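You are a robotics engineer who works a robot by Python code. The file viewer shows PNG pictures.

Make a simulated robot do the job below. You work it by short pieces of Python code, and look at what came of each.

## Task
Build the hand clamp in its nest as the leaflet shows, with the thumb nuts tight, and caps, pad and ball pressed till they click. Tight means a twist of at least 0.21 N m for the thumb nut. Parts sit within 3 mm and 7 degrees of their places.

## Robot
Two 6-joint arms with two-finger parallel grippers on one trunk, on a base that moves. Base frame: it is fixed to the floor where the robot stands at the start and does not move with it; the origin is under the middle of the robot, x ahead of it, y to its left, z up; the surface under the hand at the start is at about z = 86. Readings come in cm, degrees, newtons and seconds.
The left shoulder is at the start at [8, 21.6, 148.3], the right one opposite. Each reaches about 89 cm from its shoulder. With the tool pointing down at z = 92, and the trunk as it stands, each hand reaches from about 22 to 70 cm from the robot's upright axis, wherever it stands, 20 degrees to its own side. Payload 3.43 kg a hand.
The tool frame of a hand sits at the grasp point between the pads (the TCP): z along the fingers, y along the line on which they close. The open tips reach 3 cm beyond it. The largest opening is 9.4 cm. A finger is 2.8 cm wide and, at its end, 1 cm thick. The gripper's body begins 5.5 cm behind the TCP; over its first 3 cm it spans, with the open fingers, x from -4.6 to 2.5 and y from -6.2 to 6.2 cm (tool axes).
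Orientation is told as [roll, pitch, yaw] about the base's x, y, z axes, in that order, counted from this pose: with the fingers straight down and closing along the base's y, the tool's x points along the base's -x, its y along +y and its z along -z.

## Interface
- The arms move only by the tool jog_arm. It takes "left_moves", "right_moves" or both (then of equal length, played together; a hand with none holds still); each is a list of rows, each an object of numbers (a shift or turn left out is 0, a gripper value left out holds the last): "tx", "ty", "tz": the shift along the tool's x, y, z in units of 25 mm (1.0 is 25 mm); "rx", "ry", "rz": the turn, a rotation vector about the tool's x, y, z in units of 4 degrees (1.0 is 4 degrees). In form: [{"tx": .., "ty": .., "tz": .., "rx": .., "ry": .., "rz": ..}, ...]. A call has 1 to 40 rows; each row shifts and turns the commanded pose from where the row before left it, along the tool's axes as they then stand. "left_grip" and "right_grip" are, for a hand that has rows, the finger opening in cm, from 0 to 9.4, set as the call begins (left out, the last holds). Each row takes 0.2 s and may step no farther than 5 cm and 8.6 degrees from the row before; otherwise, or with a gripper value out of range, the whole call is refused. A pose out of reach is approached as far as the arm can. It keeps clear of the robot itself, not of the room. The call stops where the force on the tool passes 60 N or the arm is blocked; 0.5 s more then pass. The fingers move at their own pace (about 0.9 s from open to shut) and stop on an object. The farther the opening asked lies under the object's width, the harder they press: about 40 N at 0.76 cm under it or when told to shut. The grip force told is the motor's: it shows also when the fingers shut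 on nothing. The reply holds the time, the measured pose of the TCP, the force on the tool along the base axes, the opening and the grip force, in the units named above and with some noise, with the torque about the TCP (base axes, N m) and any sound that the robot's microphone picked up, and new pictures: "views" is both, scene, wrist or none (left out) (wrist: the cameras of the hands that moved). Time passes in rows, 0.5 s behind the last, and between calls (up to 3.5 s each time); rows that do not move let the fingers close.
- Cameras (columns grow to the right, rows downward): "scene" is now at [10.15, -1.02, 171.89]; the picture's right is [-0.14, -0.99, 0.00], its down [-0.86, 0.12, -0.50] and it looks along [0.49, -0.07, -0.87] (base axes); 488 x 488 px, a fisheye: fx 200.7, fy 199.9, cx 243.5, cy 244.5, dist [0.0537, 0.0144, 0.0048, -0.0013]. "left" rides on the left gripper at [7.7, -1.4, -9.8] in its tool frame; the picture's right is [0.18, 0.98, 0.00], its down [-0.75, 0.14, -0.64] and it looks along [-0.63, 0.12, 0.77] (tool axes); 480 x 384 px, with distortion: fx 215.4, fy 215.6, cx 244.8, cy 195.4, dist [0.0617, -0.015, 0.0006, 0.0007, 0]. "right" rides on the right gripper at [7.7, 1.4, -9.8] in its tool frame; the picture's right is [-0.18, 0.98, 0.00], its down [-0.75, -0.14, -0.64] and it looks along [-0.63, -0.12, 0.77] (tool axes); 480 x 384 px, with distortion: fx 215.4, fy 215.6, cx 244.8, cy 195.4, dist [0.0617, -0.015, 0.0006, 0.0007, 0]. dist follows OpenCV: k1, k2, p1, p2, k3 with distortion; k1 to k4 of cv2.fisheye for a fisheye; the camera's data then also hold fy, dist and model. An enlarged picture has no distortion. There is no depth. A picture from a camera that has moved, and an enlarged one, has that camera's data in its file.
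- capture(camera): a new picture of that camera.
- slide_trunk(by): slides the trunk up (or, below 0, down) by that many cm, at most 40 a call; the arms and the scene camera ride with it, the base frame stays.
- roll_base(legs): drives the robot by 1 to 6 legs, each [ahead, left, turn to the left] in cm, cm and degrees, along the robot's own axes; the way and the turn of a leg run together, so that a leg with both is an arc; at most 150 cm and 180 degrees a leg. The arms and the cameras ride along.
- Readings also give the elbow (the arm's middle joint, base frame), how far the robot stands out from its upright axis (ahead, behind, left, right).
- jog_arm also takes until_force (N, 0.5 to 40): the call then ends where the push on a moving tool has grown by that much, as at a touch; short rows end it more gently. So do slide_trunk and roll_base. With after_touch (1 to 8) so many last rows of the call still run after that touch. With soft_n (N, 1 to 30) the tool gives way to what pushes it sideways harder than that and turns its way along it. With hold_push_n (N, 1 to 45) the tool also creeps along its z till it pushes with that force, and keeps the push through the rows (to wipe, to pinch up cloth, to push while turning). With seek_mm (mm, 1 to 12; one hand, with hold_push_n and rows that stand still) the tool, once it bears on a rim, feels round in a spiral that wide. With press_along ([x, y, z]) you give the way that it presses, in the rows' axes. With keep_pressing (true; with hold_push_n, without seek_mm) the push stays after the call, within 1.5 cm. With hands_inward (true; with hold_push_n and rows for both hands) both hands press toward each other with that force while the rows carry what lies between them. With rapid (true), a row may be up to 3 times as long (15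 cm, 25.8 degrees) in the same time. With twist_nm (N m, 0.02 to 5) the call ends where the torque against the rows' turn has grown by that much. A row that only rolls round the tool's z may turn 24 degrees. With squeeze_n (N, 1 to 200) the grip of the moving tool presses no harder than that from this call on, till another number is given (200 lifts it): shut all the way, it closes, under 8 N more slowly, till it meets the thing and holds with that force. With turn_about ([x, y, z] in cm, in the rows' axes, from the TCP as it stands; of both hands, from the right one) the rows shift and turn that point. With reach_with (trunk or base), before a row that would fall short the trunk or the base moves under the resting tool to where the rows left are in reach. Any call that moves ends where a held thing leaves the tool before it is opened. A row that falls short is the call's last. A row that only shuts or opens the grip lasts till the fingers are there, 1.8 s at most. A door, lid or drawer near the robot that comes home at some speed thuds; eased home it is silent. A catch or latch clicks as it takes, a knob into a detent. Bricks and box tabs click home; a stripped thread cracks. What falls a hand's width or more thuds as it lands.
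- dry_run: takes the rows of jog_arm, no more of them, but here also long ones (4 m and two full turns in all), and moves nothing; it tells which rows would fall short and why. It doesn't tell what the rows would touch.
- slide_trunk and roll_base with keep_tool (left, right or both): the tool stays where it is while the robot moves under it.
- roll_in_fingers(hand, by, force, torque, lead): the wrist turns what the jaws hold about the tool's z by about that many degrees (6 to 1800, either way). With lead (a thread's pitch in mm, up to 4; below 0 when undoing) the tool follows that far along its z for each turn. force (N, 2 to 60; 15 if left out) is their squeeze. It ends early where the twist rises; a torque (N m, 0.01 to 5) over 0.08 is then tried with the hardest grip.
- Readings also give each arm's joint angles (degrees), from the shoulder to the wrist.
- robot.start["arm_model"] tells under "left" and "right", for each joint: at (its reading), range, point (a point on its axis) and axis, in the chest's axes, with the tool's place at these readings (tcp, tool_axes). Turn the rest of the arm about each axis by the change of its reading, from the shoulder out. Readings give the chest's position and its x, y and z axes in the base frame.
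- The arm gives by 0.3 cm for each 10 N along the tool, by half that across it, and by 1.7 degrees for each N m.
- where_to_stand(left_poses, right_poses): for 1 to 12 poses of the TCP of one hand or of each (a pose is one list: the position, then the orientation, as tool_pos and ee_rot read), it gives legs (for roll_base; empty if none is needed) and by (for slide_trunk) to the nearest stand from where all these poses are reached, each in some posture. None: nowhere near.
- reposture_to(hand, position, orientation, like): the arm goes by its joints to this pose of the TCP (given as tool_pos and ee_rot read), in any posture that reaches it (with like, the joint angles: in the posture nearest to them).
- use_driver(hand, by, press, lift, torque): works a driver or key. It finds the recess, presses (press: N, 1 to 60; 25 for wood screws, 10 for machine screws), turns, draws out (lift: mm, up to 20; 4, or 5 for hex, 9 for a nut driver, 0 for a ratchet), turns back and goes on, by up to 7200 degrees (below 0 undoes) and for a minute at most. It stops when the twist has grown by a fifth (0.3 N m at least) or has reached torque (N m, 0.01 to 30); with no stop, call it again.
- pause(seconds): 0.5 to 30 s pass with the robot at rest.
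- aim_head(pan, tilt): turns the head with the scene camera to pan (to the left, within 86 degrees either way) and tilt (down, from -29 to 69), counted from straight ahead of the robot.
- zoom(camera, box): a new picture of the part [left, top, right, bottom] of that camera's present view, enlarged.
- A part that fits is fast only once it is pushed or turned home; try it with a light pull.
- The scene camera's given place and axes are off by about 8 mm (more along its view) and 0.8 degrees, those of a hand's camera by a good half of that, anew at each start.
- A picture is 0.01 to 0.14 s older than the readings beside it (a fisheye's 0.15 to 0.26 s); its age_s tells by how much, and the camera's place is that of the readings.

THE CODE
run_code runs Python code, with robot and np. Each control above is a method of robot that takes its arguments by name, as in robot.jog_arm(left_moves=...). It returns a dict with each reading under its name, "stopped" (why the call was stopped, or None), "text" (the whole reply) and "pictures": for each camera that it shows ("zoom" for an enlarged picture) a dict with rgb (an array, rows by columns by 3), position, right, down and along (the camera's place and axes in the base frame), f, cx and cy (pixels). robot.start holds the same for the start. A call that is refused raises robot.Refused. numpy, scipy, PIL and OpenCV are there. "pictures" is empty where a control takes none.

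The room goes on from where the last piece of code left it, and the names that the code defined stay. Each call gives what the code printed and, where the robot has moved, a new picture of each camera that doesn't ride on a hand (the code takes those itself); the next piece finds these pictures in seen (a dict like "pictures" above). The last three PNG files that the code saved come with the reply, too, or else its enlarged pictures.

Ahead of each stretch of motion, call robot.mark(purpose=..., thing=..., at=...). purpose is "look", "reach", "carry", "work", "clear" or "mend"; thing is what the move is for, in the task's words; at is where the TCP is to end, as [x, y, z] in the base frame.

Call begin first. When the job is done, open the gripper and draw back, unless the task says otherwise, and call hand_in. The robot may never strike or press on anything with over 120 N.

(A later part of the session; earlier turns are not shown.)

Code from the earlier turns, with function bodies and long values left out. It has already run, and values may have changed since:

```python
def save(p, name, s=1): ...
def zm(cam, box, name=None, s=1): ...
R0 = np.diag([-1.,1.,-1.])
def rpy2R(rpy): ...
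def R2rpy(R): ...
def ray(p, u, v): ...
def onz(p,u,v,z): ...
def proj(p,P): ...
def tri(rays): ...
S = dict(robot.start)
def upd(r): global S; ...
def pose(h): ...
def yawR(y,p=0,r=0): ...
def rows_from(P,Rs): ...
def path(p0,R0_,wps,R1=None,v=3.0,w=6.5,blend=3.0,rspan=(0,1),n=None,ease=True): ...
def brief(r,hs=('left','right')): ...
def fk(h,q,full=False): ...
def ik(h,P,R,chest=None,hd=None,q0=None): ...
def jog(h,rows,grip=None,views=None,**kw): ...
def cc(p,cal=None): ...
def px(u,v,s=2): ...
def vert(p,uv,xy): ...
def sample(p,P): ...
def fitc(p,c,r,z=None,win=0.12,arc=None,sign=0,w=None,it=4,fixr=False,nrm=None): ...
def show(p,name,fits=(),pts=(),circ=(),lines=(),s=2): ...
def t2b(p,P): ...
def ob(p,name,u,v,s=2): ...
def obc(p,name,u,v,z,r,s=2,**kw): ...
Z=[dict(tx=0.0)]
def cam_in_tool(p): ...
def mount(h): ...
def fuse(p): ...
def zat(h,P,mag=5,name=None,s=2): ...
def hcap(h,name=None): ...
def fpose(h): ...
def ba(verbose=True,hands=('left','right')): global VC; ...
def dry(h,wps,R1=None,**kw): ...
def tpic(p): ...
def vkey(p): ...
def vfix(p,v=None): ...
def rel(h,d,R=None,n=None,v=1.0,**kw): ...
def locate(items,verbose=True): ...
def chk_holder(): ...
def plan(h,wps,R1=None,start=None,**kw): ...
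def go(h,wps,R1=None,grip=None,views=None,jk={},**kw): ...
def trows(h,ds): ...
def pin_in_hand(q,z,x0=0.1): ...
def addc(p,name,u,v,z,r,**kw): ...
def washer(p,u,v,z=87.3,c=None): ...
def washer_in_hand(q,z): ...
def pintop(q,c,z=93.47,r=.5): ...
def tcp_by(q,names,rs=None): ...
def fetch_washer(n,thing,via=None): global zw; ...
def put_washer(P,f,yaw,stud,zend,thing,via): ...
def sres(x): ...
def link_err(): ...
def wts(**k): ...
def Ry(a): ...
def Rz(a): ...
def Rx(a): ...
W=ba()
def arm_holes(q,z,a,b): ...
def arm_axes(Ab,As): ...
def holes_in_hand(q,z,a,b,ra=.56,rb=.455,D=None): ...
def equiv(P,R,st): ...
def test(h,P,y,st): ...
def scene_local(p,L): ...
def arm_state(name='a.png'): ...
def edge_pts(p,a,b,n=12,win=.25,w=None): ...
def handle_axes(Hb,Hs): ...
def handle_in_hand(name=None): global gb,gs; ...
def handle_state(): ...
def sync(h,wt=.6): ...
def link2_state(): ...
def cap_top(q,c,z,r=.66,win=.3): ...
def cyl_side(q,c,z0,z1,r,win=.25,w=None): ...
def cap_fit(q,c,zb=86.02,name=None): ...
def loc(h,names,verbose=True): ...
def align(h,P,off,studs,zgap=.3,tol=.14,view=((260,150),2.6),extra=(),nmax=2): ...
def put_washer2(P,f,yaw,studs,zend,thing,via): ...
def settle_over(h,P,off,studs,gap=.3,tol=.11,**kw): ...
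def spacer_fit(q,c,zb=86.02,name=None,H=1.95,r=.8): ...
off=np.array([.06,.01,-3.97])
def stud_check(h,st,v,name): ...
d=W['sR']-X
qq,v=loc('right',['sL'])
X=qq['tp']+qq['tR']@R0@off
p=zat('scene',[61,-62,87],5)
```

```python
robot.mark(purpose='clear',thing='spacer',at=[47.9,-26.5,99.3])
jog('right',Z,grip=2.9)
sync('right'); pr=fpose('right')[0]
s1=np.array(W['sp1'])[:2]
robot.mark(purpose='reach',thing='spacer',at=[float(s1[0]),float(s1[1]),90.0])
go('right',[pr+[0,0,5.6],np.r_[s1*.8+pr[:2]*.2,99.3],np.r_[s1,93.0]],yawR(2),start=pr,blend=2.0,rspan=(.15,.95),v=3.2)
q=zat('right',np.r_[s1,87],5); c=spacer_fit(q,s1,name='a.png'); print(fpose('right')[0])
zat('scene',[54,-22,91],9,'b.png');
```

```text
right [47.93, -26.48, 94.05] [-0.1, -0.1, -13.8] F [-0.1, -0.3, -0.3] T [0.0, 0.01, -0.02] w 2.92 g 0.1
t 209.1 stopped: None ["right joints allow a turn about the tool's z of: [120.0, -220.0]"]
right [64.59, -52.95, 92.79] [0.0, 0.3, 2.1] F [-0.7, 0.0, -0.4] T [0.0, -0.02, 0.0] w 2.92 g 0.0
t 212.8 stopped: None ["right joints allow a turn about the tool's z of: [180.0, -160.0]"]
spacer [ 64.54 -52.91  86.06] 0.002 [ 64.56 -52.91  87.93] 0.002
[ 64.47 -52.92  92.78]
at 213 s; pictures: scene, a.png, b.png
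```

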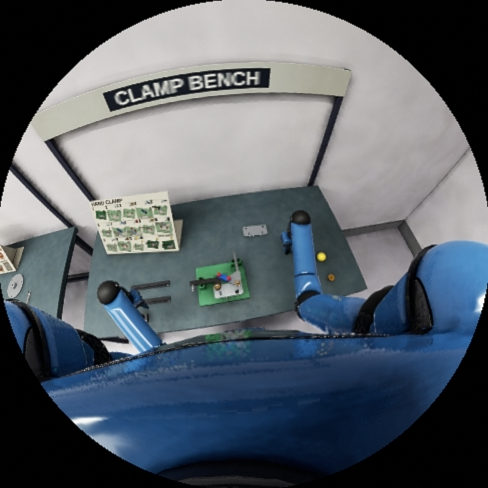

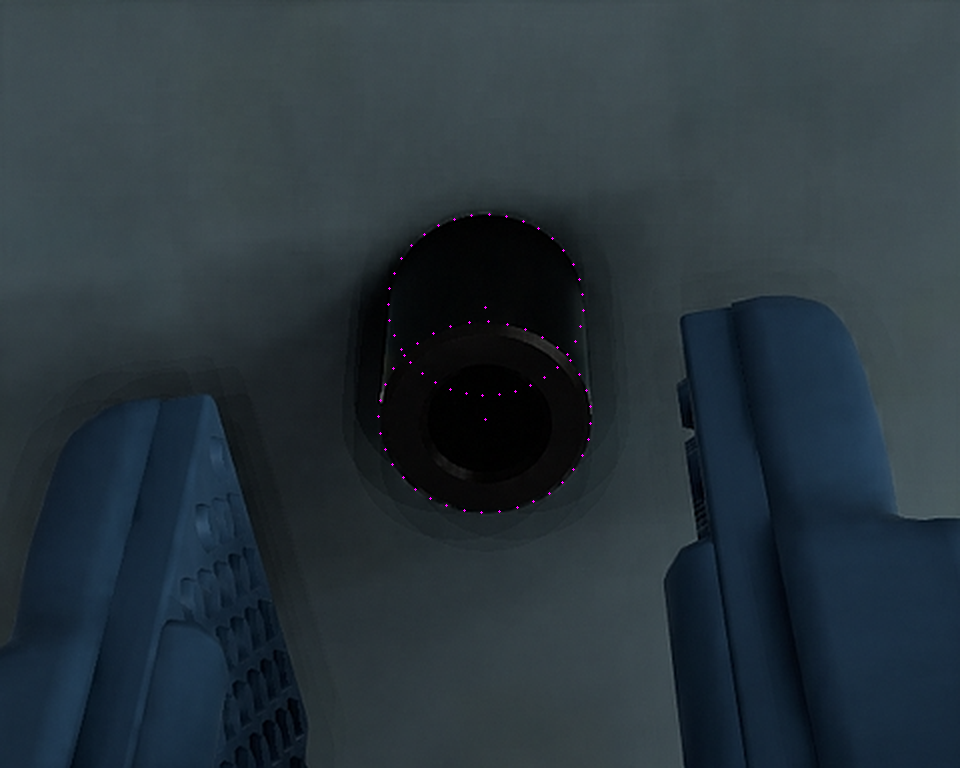

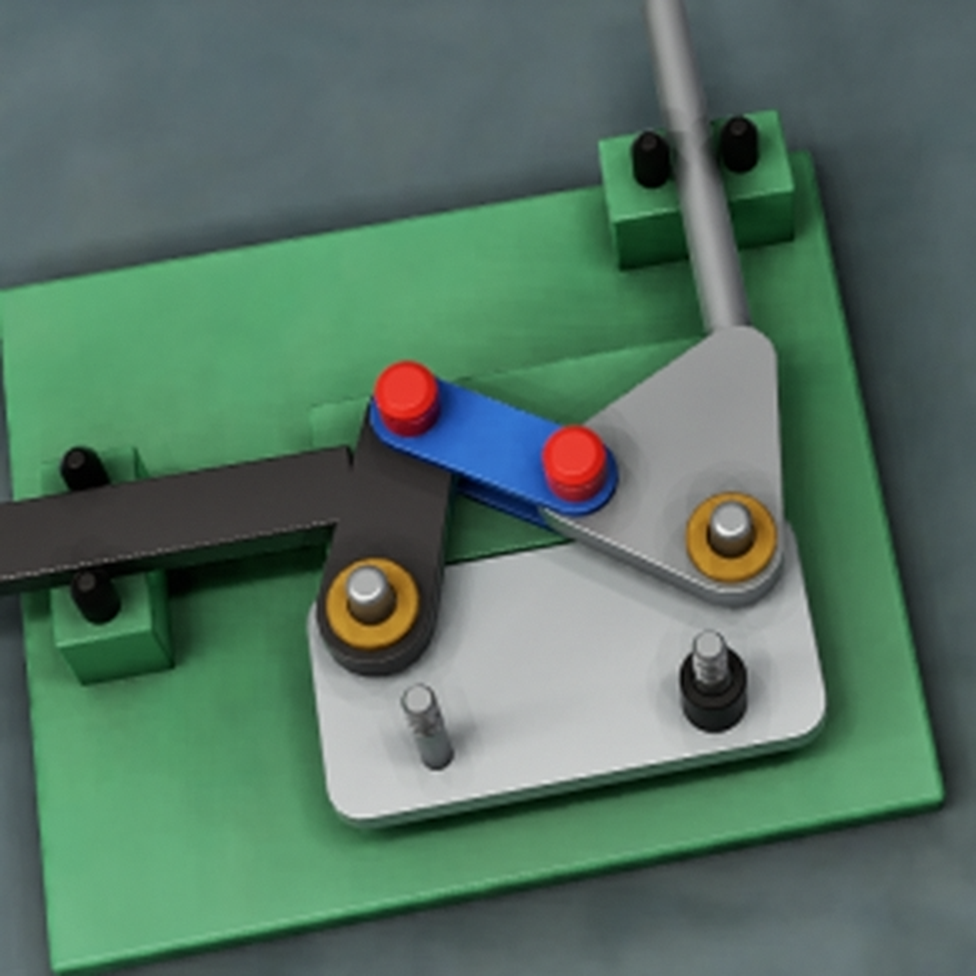

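```python
p=zat('scene',[54,-22,91],9)
LM=dict(sL=(419,698),sR=(708,643),pa1=(88,579),pa2=(76,454),pb1=(650,139),pb2=(739,124))
qs=scene_local(p,LM)
for uv in [(368,581),(730,517)]: print('pin top',onz(qs,*px(*uv),93.42))
sceneNest=p
pr=fpose('right')[0]; tgt=np.r_[c[:2]-[.03,0],89.95]
r=go('right',[np.r_[tgt[:2],91.6],tgt],start=pr,n=4,blend=.5,jk=dict(until_force=8))
if r['stopped'] is None:
    r=jog('right',Z,grip=0,squeeze_n=20)
    q=zat('right',np.r_[c[:2],87],5); t=tpic(q); pr=fpose('right')[0]; zb=86.02-pr[2]
    off=spacer_fit(t,[0,0],zb=zb,name='a.png'); print(off,pr)
```

```text
res [0.04 0.03 0.02 0.04 0.02 0.01]
pin top [ 50.95 -18.8   93.42]
pin top [ 51.29 -27.43  93.42]
right [64.51, -52.88, 90.06] [0.0, 0.3, 2.1] F [0.9, 0.5, 0.3] T [0.0, -0.01, -0.01] w 2.92 g 0.1
t 214.3 stopped: None ["right joints allow a turn about the tool's z of: [180.0, -160.0]"]
right [64.55, -52.89, 90.09] [0.0, 0.3, 2.1] F [-0.3, -0.5, 0.9] T [0.0, -0.03, -0.04] w 1.46 g 16.7
t 215.5 stopped: None ["right joints allow a turn about the tool's z of: [180.0, -160.0]"]
spacer [-0.17 -0.01 -4.  ] 0.04 [ 0.01  0.   -2.13] 0.014
[-0.08 -0.   -4.04] [ 64.44 -52.99  90.06]
at 216 s; pictures: scene, a.png
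```

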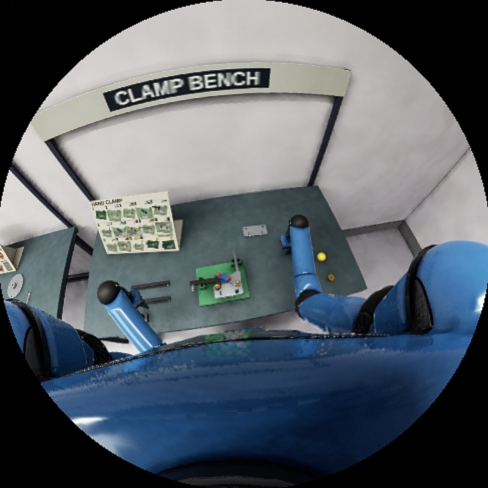

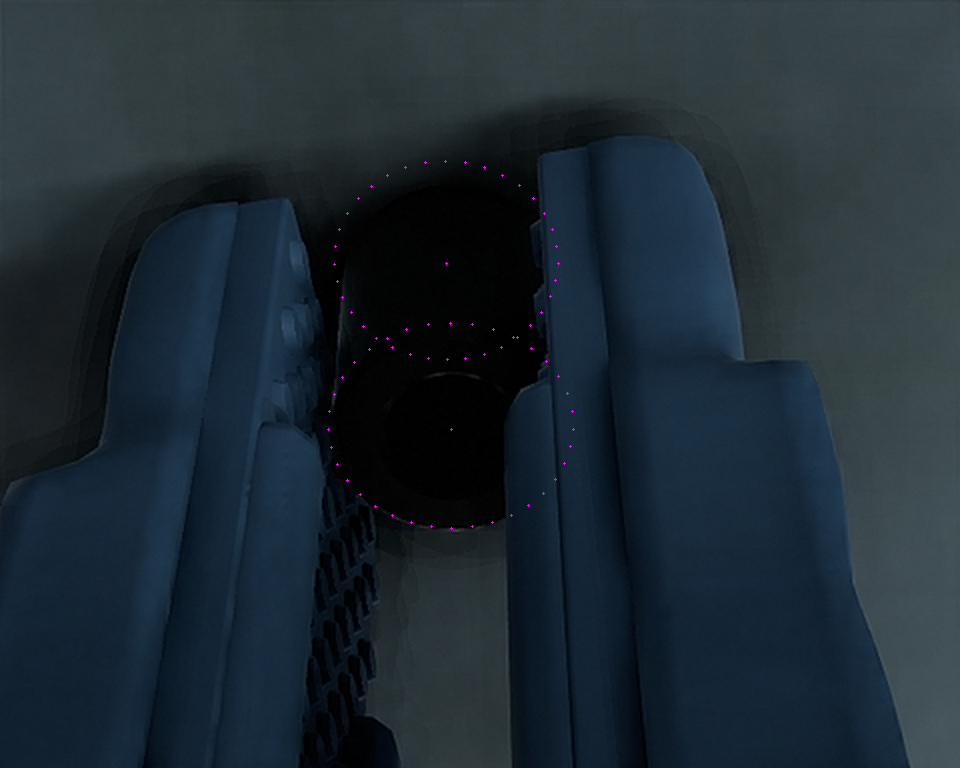

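```python
sync('right'); pr=fpose('right')[0]
off=np.array([.0,0,-4.05]); R1=yawR(16)
tgt=W['sL']+[0,0,1.15]-R1@R0@off
robot.mark(purpose='carry',thing='spacer',at=list(map(float,tgt-[0,0,5.8])))
go('right',[pr+[0,0,5],[57,-38,100.05],tgt],R1,start=pr,v=3.4,blend=4)
qq,v=loc('right',['sL','sR']); print(qq['tp'])
q=zat('right',(255,165),5); t=tpic(q); o=spacer_fit(t,[0,0],zb=-4.05,name='b.png')
f=stud_check('right','sL',v,'a.png')
```

```text
right [47.76, -19.68, 100.01] [0.3, 0.0, 15.9] F [0.2, -0.1, -1.8] T [0.01, 0.03, 0.02] w 1.45 g 16.8
t 219.3 stopped: None ["right joints allow a turn about the tool's z of: [140.0, -200.0]"]
   sL [-0.13  0.15  0.  ] 0.005   sR [ 0.08 -0.03  0.  ] 0.012  used 2
[ 47.75 -19.77  99.78]
spacer [-0.08  0.14 -4.01] 0.048 [ 0.01 -0.   -2.14] 0.006
foot [-0.09  0.03 -4.63] 0.005
at 219 s; pictures: scene, b.png, a.png
```

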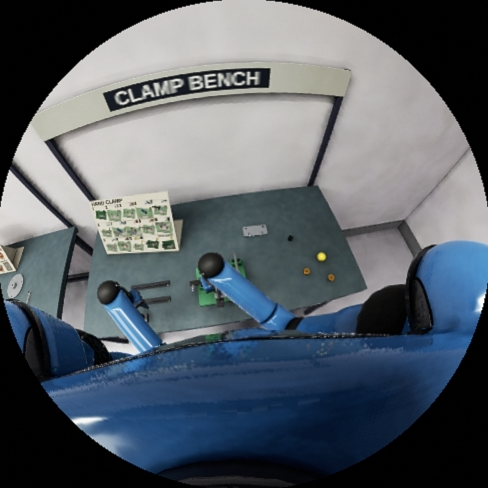

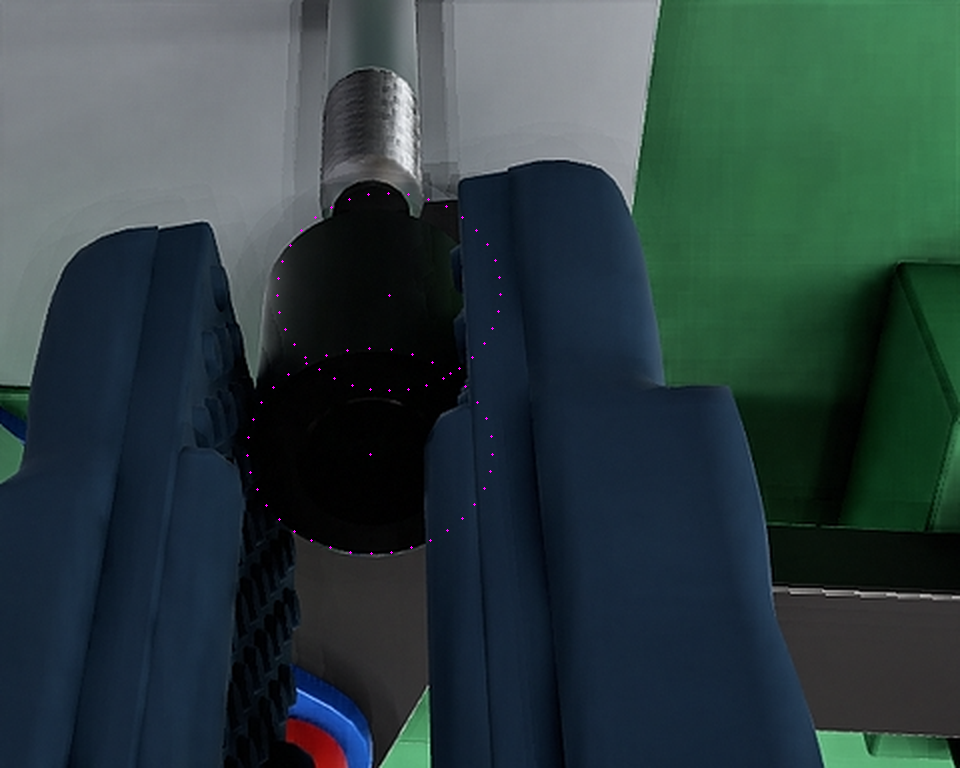

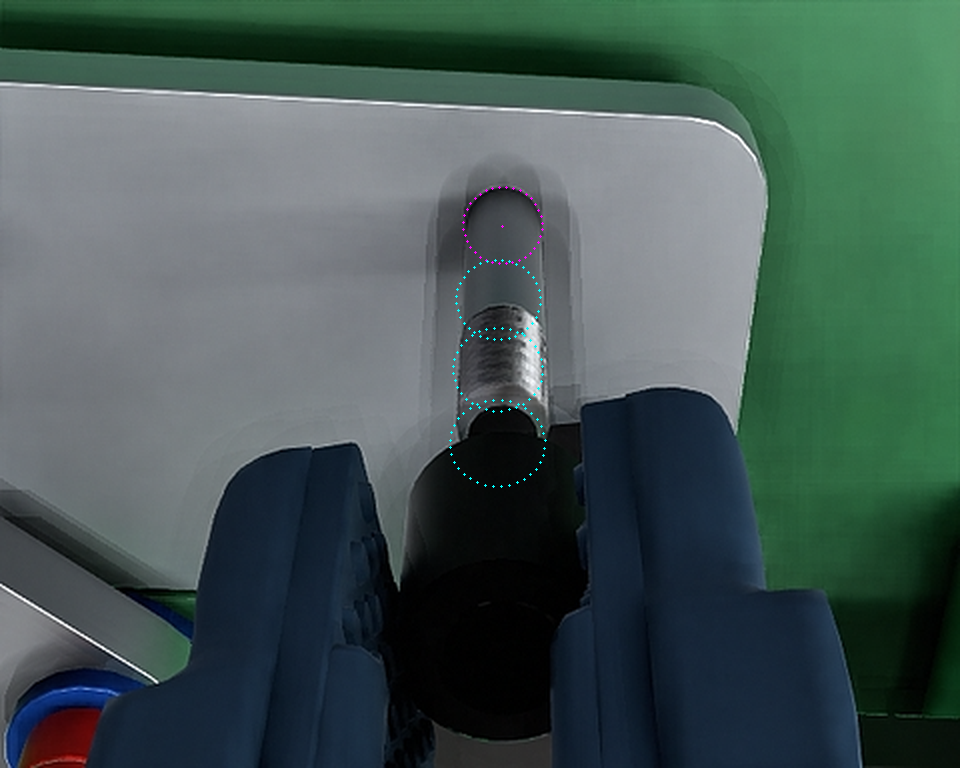

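```python
def stud_rel(h,st,name=None,zf=90.2,top=True):
    q=zat(h,W[st]-[0,0,1.6],4.5)
    a=np.degrees(np.arctan2(*(W[st][:2]-cc(q)['position'][:2])[::-1]))
    f=fitc(q,np.r_[W[st][:2],zf],.4,arc=(a+100,a+260),win=.25,fixr=True); f=fitc(q,f['c'],.4,arc=(a+100,a+260),win=.05,fixr=True)
    fs=[f]; print('tp',q['tp'],'foot',f['c'],round(f['rms'],3))
    if top:
        g=fitc(q,np.r_[f['c'][:2],W[st][2]],.3,arc=(a+110,a+250),win=.15,fixr=True,sign=1); fs.append(g); print('top',g['c'],round(g['rms'],3))
    if name: show(q,name,fs)
    return q,fs
q,fs=stud_rel('right','sL','a.png')
off=np.array([.0,0,-4.05]); X=q['tp']+q['tR']@R0@off; print(X,[f['c']-X for f in fs])
```

```text
tp [ 47.62 -19.66  99.99] foot [ 47.48 -19.67  90.2 ] 0.003
top [ 47.49 -19.66  94.83] 0.001
[ 47.62 -19.64  95.94] [array([-0.14, -0.02, -5.74]), array([-0.13, -0.02, -1.11])]
at 219 s; pictures: a.png
```

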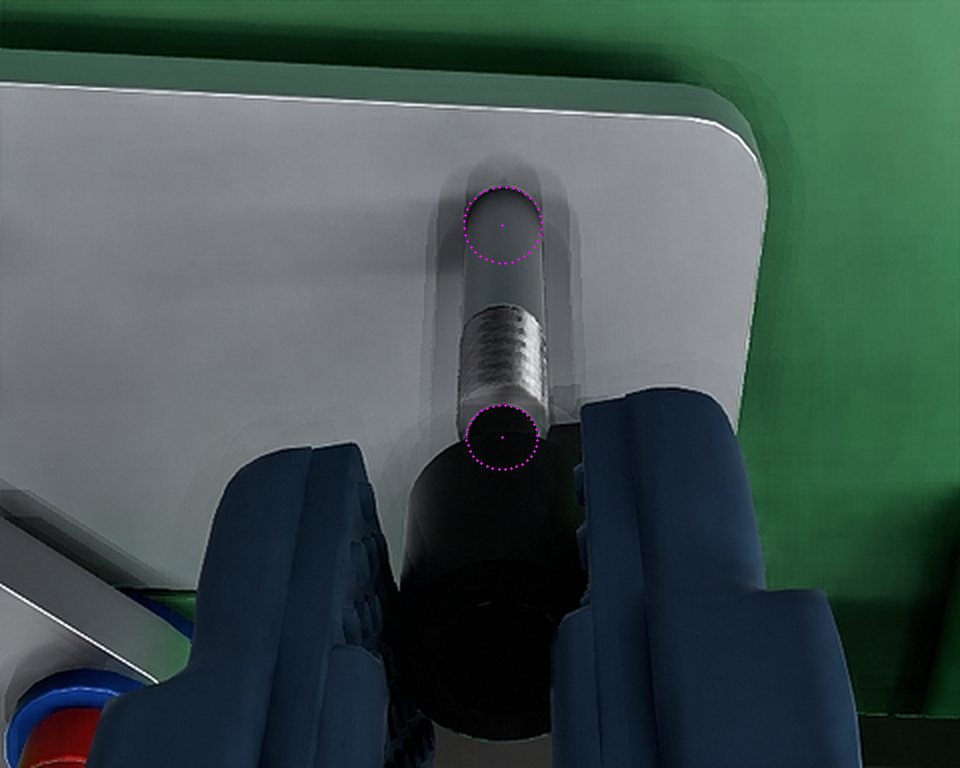

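```python
d=fs[1]['c']-X
jog('right',trows('right',[[d[0]*.4,d[1]*.4,(d[2]+.3)/2]]*2))
q,fs=stud_rel('right','sL','a.png',top=False); X=q['tp']+q['tR']@R0@off; d=fs[0]['c']-X; print(X,d)
if np.hypot(*d[:2])<.12:
    r=jog('right',trows('right',[[d[0]*.4,d[1]*.4,-.25],[0,0,-.25],[0,0,-.3]]+[[0,0,-.5]]*7+[[0,0,-.3],[0,0,-.25],[0,0,-.2]]),until_force=7)
    q=zat('right',(255,165),3,'b.png'); print(q['tp']+q['tR']@R0@off)
```

```text
right [47.62, -19.79, 99.17] [0.3, 0.0, 15.9] F [0.8, 0.1, -1.6] T [0.05, 0.02, 0.01] w 1.45 g 17.0
t 220.0 stopped: None ["right joints allow a turn about the tool's z of: [140.0, -200.0]"]
tp [ 47.57 -19.76  99.2 ] foot [ 47.49 -19.7   90.2 ] 0.004
[ 47.57 -19.75  95.15] [-0.08  0.05 -4.95]
right [47.61, -19.78, 94.33] [0.3, 0.0, 15.8] F [-0.7, 0.5, -0.1] T [0.0, 0.01, -0.02] w 1.44 g 18.6
t 223.1 stopped: None ["right joints allow a turn about the tool's z of: [140.0, -200.0]"]
[ 47.5  -19.72  90.29]
at 223 s; pictures: scene, a.png, b.png
```

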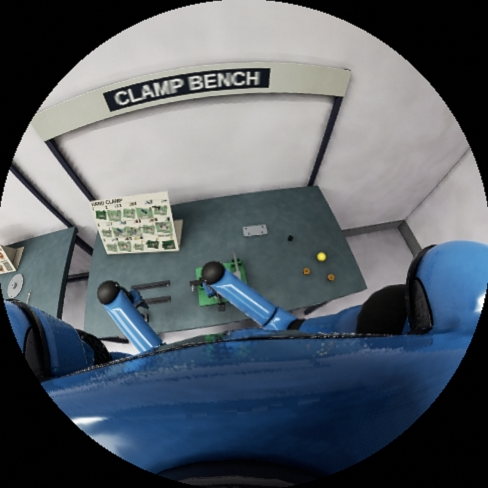

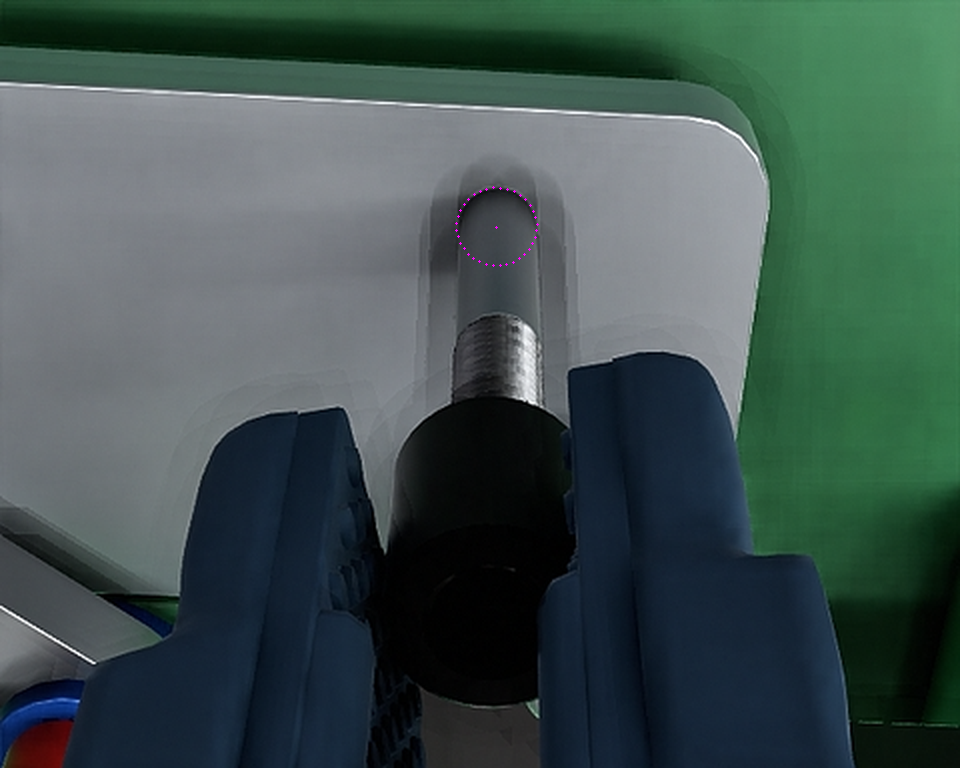

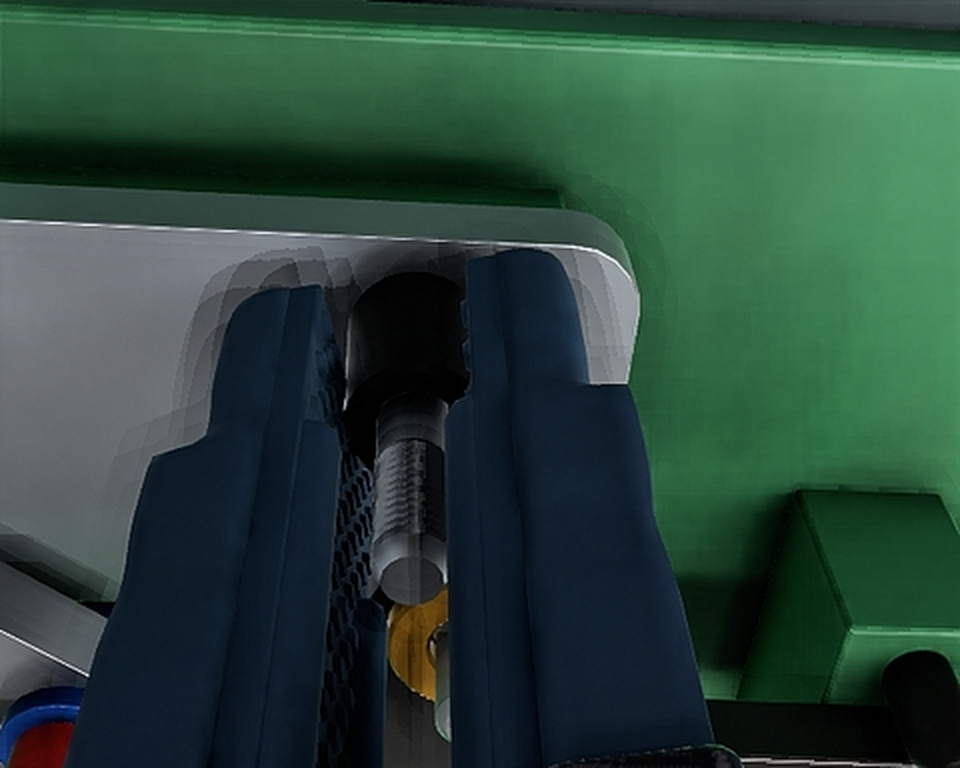

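```python
p=zat('scene',[79.4,-39.8,86.7],12); pc=p
show(p,'a.png',pts=[W['CbL'],W['CsL'],W['CsR']])
show(sceneNest,'b.png')
for y,v_ in ((89.5,3.4),(-90.5,-3.9)):
    for z in (94.05,95,96): print(y,z,ik('right',[79.4,-39.8+v_,z],yawR(y)))
```

```text
89.5 94.05 (array([ -9.3,  42.8,   0. ,  36.1,   0. , -78.9, -80.1]), 0.0, 34.1)
89.5 95 (array([ -9.3,  41.9,   0. ,  39.7,   0. , -81.6, -80.1]), 0.0, 33.4)
89.5 96 (array([ -9.3,  41.1,   0. ,  43. ,   0. , -84.1, -80.1]), 0.0, 30.9)
-90.5 94.05 (array([ -2.1,  40.3,   0. ,  40.9,   0. , -81.2,  92.7]), 0.0, 33.8)
-90.5 95 (array([ -2.1,  39.5,   0. ,  44. ,   0. , -83.5,  92.7]), 0.0, 31.5)
-90.5 96 (array([ -2.1,  38.9,   0. ,  46.9,   0. , -85.9,  92.7]), 0.0, 29.1)
at 223 s; pictures: a.png, b.png
```

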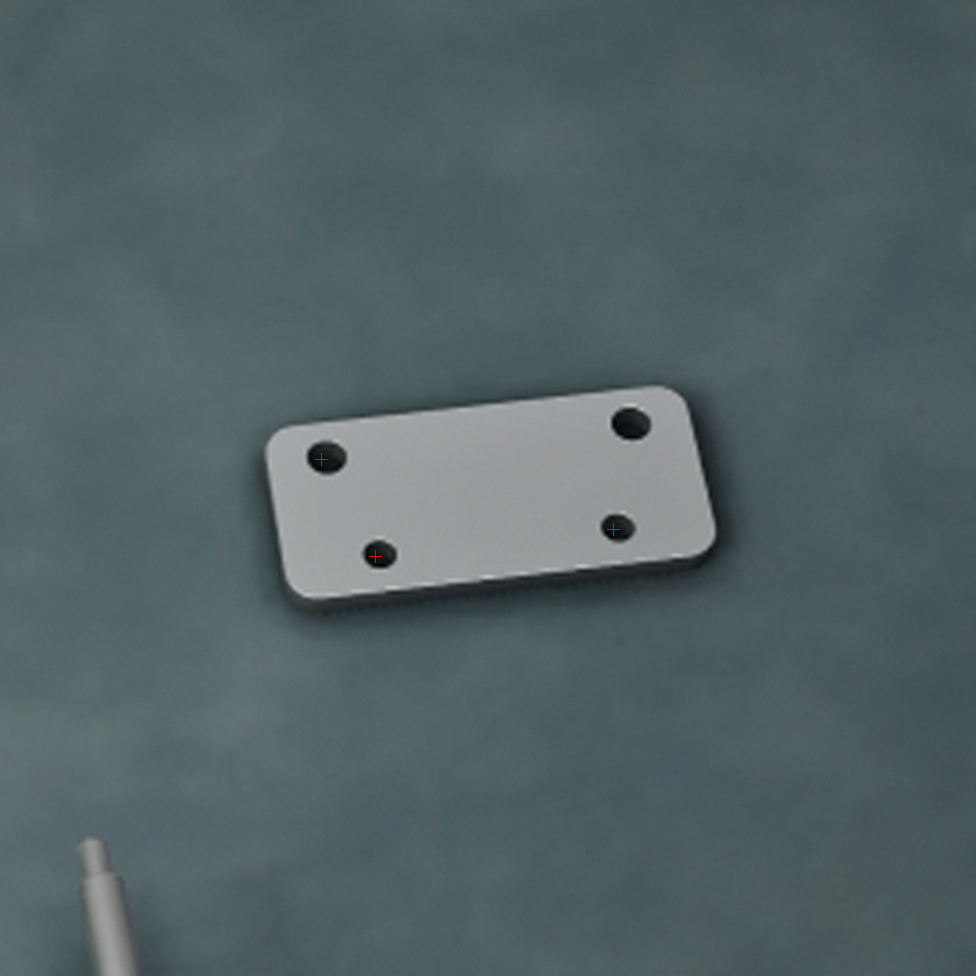

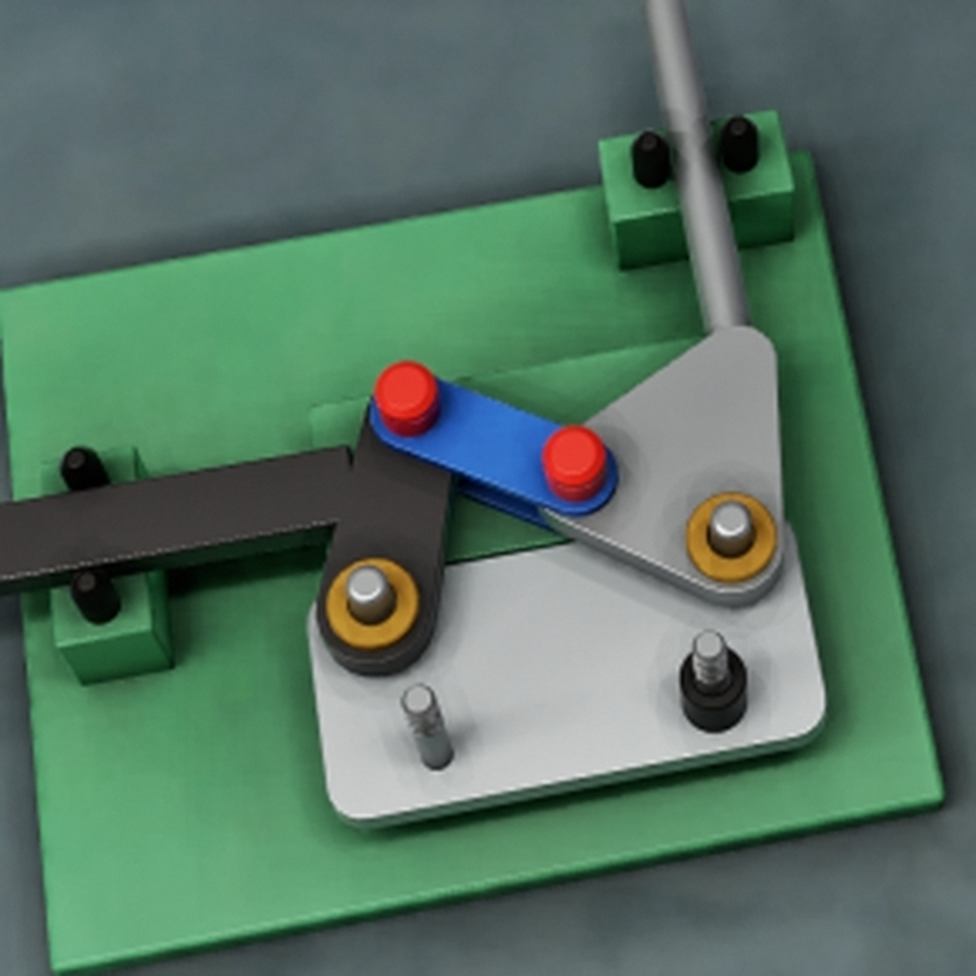

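```python
q=cc(pc); zc=86.65
hs={n:fitc(pc,np.r_[onz(q,*px(*uv),zc)[:2],zc],r_,win=.15) for n,uv,r_ in (('bL',(326,457),.55),('sL',(379,554),.46),('sR',(618,527),.46),('bR',(630,423),.55))}
for n,f in hs.items(): print(n,f['c'],round(f['r'],3))
Mc=(hs['sL']['c']+hs['sR']['c'])/2; vc=hs['bL']['c']-hs['bR']['c']+hs['sL']['c']-hs['sR']['c']; vc/=np.linalg.norm(vc); uc=np.array([vc[1],-vc[0],0]); print(Mc,np.degrees(np.arctan2(uc[1],uc[0])))
for n,uv in dict(far=(480,404),near=(500,578),left=(274,510),right=(702,470)).items():
    P=onz(q,*px(*uv),zc)-Mc; print(n,round(P@uc,2),round(P@vc,2))
for n,f in hs.items(): print(n,round((f['c']-Mc)@uc,2),round((f['c']-Mc)@vc,2))
Mn=(W['sL']+W['sR'])/2; vn=W['sL']-W['sR']; vn[2]=0; vn/=np.linalg.norm(vn); un=np.array([vn[1],-vn[0],0]); print(Mn,np.degrees(np.arctan2(un[1],un[0])))
for uv in [(575,514),(550,505),(520,495),(480,477),(440,460),(400,444),(605,503),(617,478)]:
    P=onz(qs,*px(*uv),92.45)-Mn; print(uv,round(P@un,2),round(P@vn,2))
for P in ([50.95,-18.8,0],[51.29,-27.43,0]): P=P-Mn; print(round(P@un,2),round(P@vn,2))
```

```text
bL [ 81.18 -35.62  86.65] 0.548
sL [ 77.77 -36.58  86.65] 0.454
sR [ 77.7  -43.28  86.65] 0.456
bR [ 81.09 -44.33  86.65] 0.555
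[ 77.74 -39.93  86.65] -0.6073356219999428
far 4.62 -0.24
near -1.21 0.17
left 1.83 6.05
right 1.58 -6.06
bL 3.4 4.35
sL 0.0 3.35
sR -0.0 -3.35
bR 3.4 -4.36
[ 47.76 -23.17  94.85] 2.465892792756971
(575, 514) 4.44 -0.8
(550, 505) 4.77 -0.24
(520, 495) 5.15 0.43
(480, 477) 5.78 1.32
(440, 460) 6.39 2.21
(400, 444) 6.97 3.11
(605, 503) 4.57 -1.55
(617, 478) 5.14 -1.93
3.38 4.23
3.35 -4.41
at 223 s; pictures: none, as the robot has not moved
```

```python
robot.mark(purpose='clear',thing='spacer',at=[47.6,-19.8,99.4])
jog('right',Z,grip=2.9)
sync('right'); pr=fpose('right')[0]
G=Mc+1.7*uc+3.3*vc-[.04,-.06,0]
robot.mark(purpose='reach',thing='cover plate',at=[float(G[0]),float(G[1]),89.1])
go('right',[pr+[0,0,5.5],np.r_[G[:2]*.75+pr[:2]*.25,99.0],np.r_[G[:2],94.1]],yawR(89.4),start=pr,blend=2.0,rspan=(.15,.97),v=3.2,grip=7.6)
hcap('right','a.png'); print(fpose('right')[0],S['chest position'])
zat('scene',[54,-22,91],9,'b.png');
```

```text
right [47.64, -19.76, 94.3] [0.3, 0.0, 15.9] F [-0.3, 0.3, 0.4] T [0.0, -0.01, 0.01] w 2.95 g 0.0
t 223.9 stopped: None ["right joints allow a turn about the tool's z of: [140.0, -200.0]"]
right [79.57, -36.54, 94.23] [-0.3, -0.1, 89.5] F [0.1, -0.2, 0.1] T [0.0, -0.01, 0.01] w 7.65 g 0.0
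t 228.1 stopped: None ["right joints allow a turn about the tool's z of: [250.0, -90.0]"]
[ 79.54 -36.51  94.19] [14.4, -24.3, 148.3]
at 228 s; pictures: scene, a.png, b.png
```

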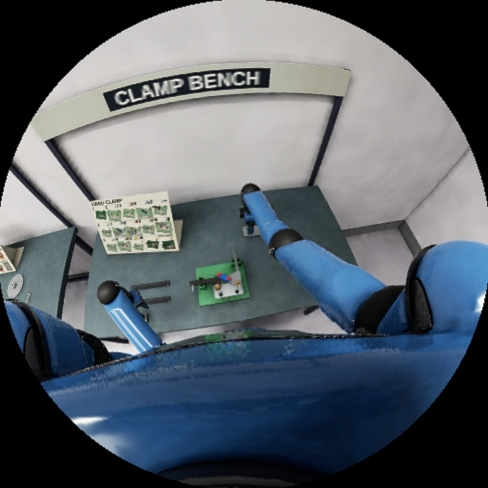

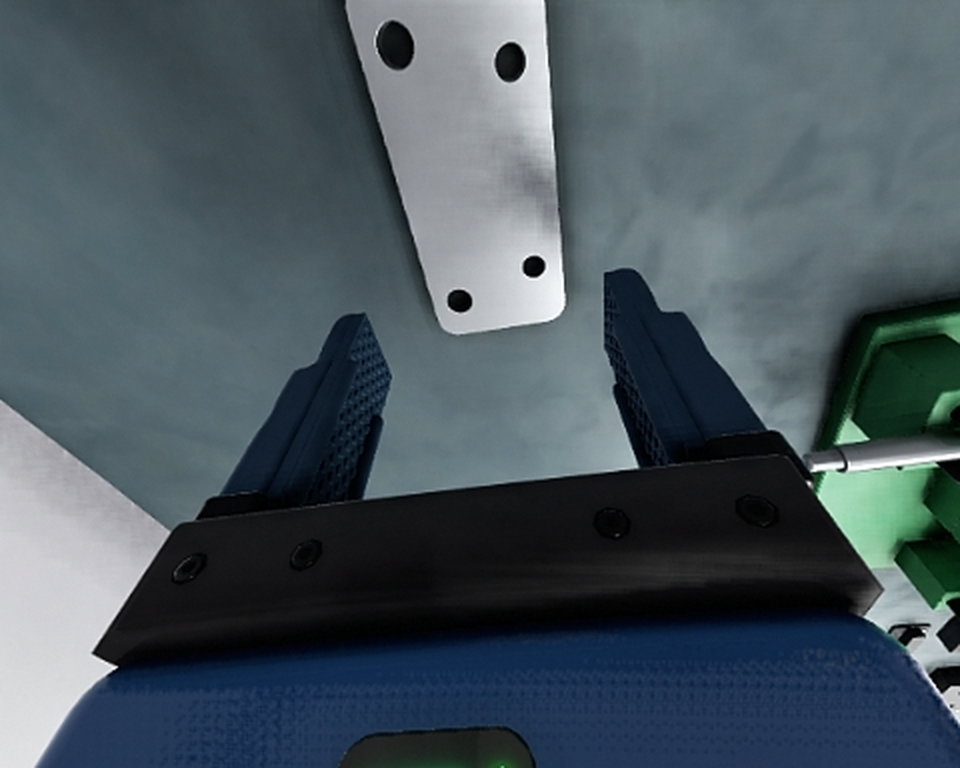

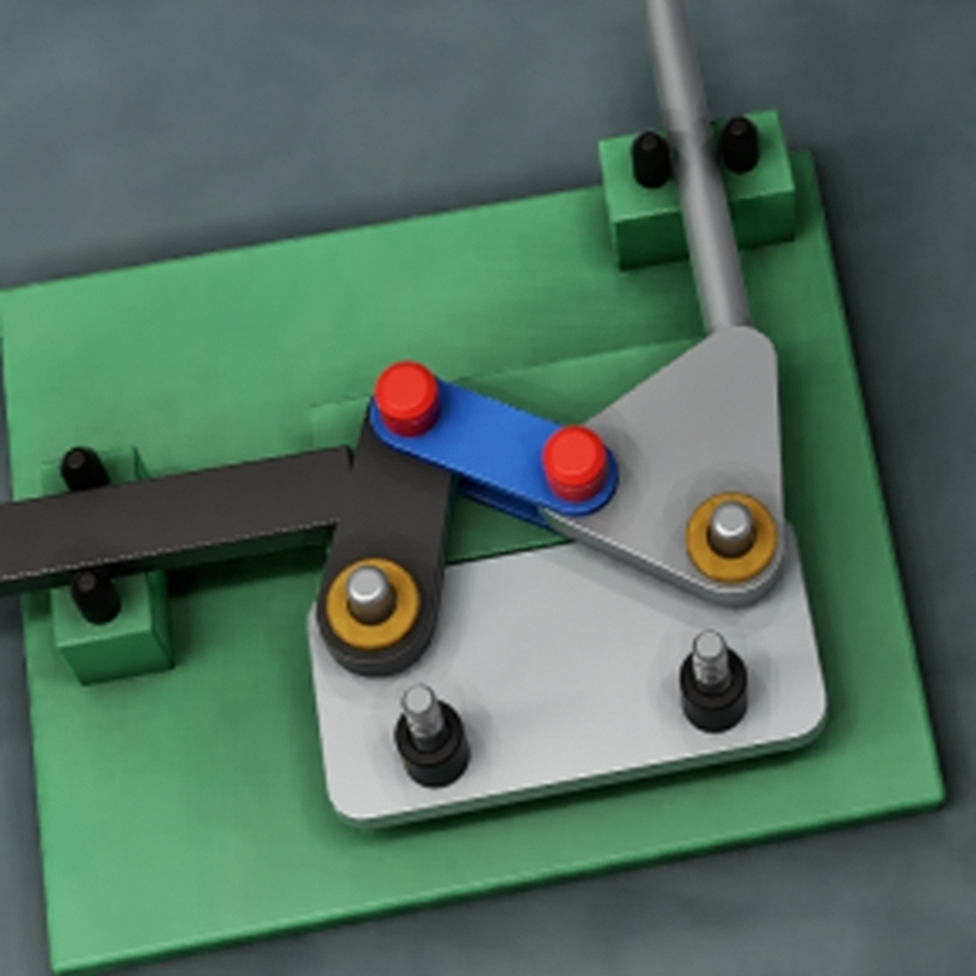

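```python
CH={'bL':(3.4,4.35,.55),'sL':(0,3.35,.455),'sR':(0,-3.35,.455),'bR':(3.4,-4.35,.55)}
hf={}
for n,(a,b,r_) in CH.items():
    P=Mc+a*uc+b*vc; P[2]=86.6; q=zat('right',P,4); f=fitc(q,P,r_,win=.25,it=2); f=fitc(q,f['c'],r_,win=.05); hf[n]=f['c']; print(n,f['c'],round(f['r'],3),round(f['rms'],3),q['tp'])
print(np.linalg.norm(hf['bL']-hf['bR']),np.linalg.norm(hf['sL']-hf['sR']),np.degrees(np.arctan2(*(hf['bL']-hf['bR']+hf['sL']-hf['sR'])[1::-1])),np.mean(list(hf.values()),0))
rodA=zat('right',(425,229),6,'a.png')
zat('scene',[46,10,90],4,'b.png');
```

```text
bL [ 81.12 -35.43  86.6 ] 0.575 0.003 [ 79.54 -36.51  94.19]
sL [ 77.69 -36.4   86.6 ] 0.482 0.003 [ 79.54 -36.51  94.19]
sR [ 77.63 -43.15  86.6 ] 0.487 0.003 [ 79.54 -36.51  94.19]
bR [ 81.06 -44.18  86.6 ] 0.565 0.003 [ 79.54 -36.51  94.19]
8.755351335568959 6.742916916685961 89.57433221021209 [ 79.38 -39.79  86.6 ]
at 228 s; pictures: a.png, b.png
```

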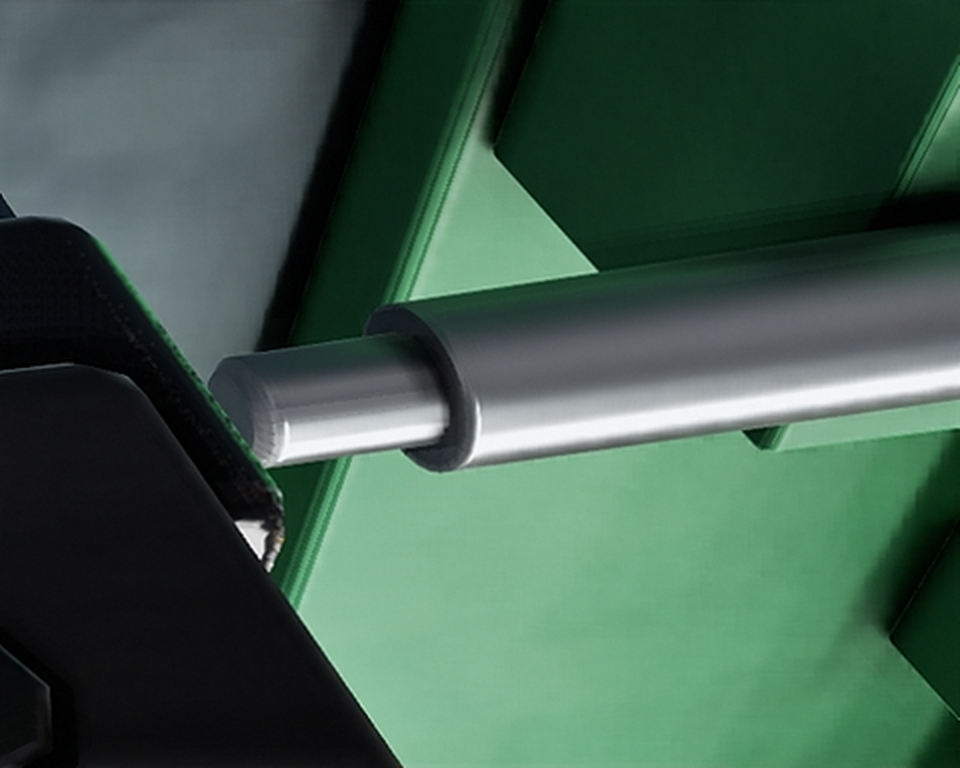

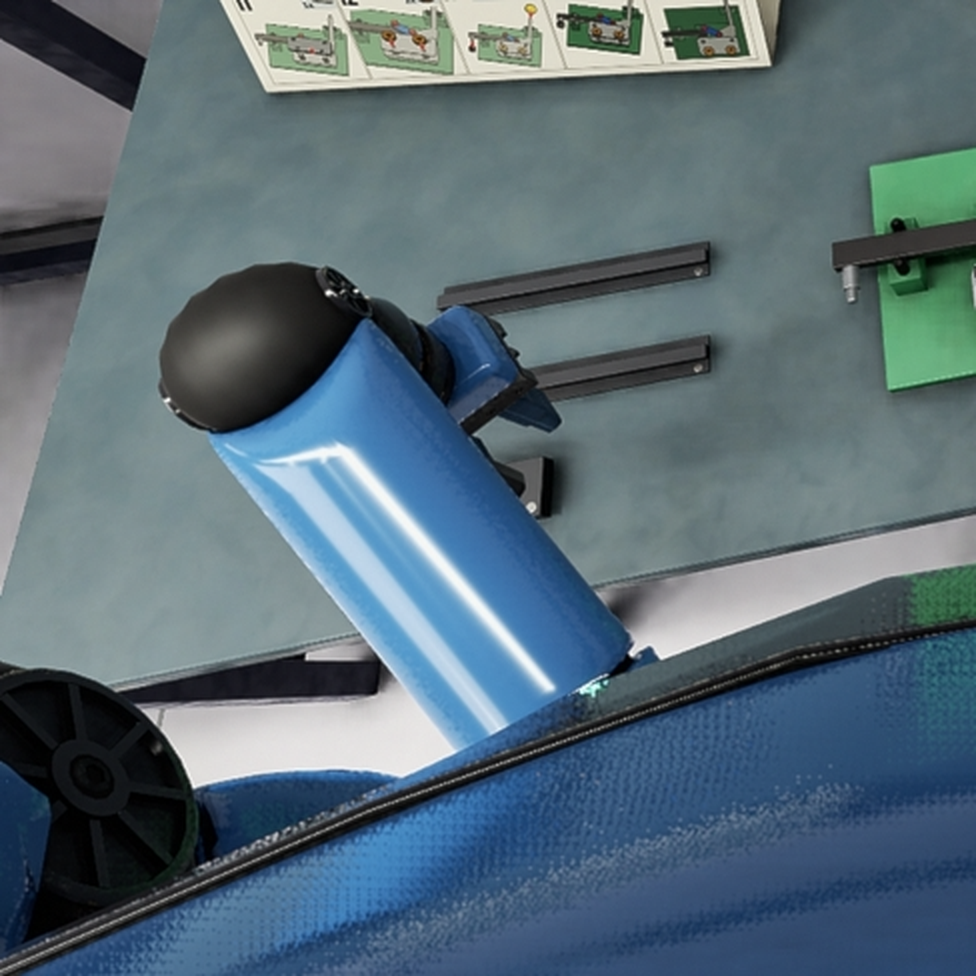

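```python
pl=hcap('left','b.png')
r=upd(robot.slide_trunk(by=-5.1,until_force=8)); brief(r); print(S['chest position'])
p=hcap('right','a.png'); print(p['tp'],R2rpy(p['tR']))
```

```text
left [42.97, 12.01, 94.24] [0.0, -0.3, 34.8] F [0.7, -0.1, 0.1] T [-0.02, 0.0, 0.0] w 3.23 g 0.1
right [79.65, -36.64, 89.1] [-0.3, -0.1, 89.5] F [-0.7, -0.4, 0.3] T [-0.04, 0.03, -0.01] w 7.65 g 0.0
t 231.8 stopped: None []
[14.45, -24.28, 143.1]
[ 79.56 -36.6   89.03] [-0.25 -0.12 89.49]
at 232 s; pictures: scene, b.png, a.png
```

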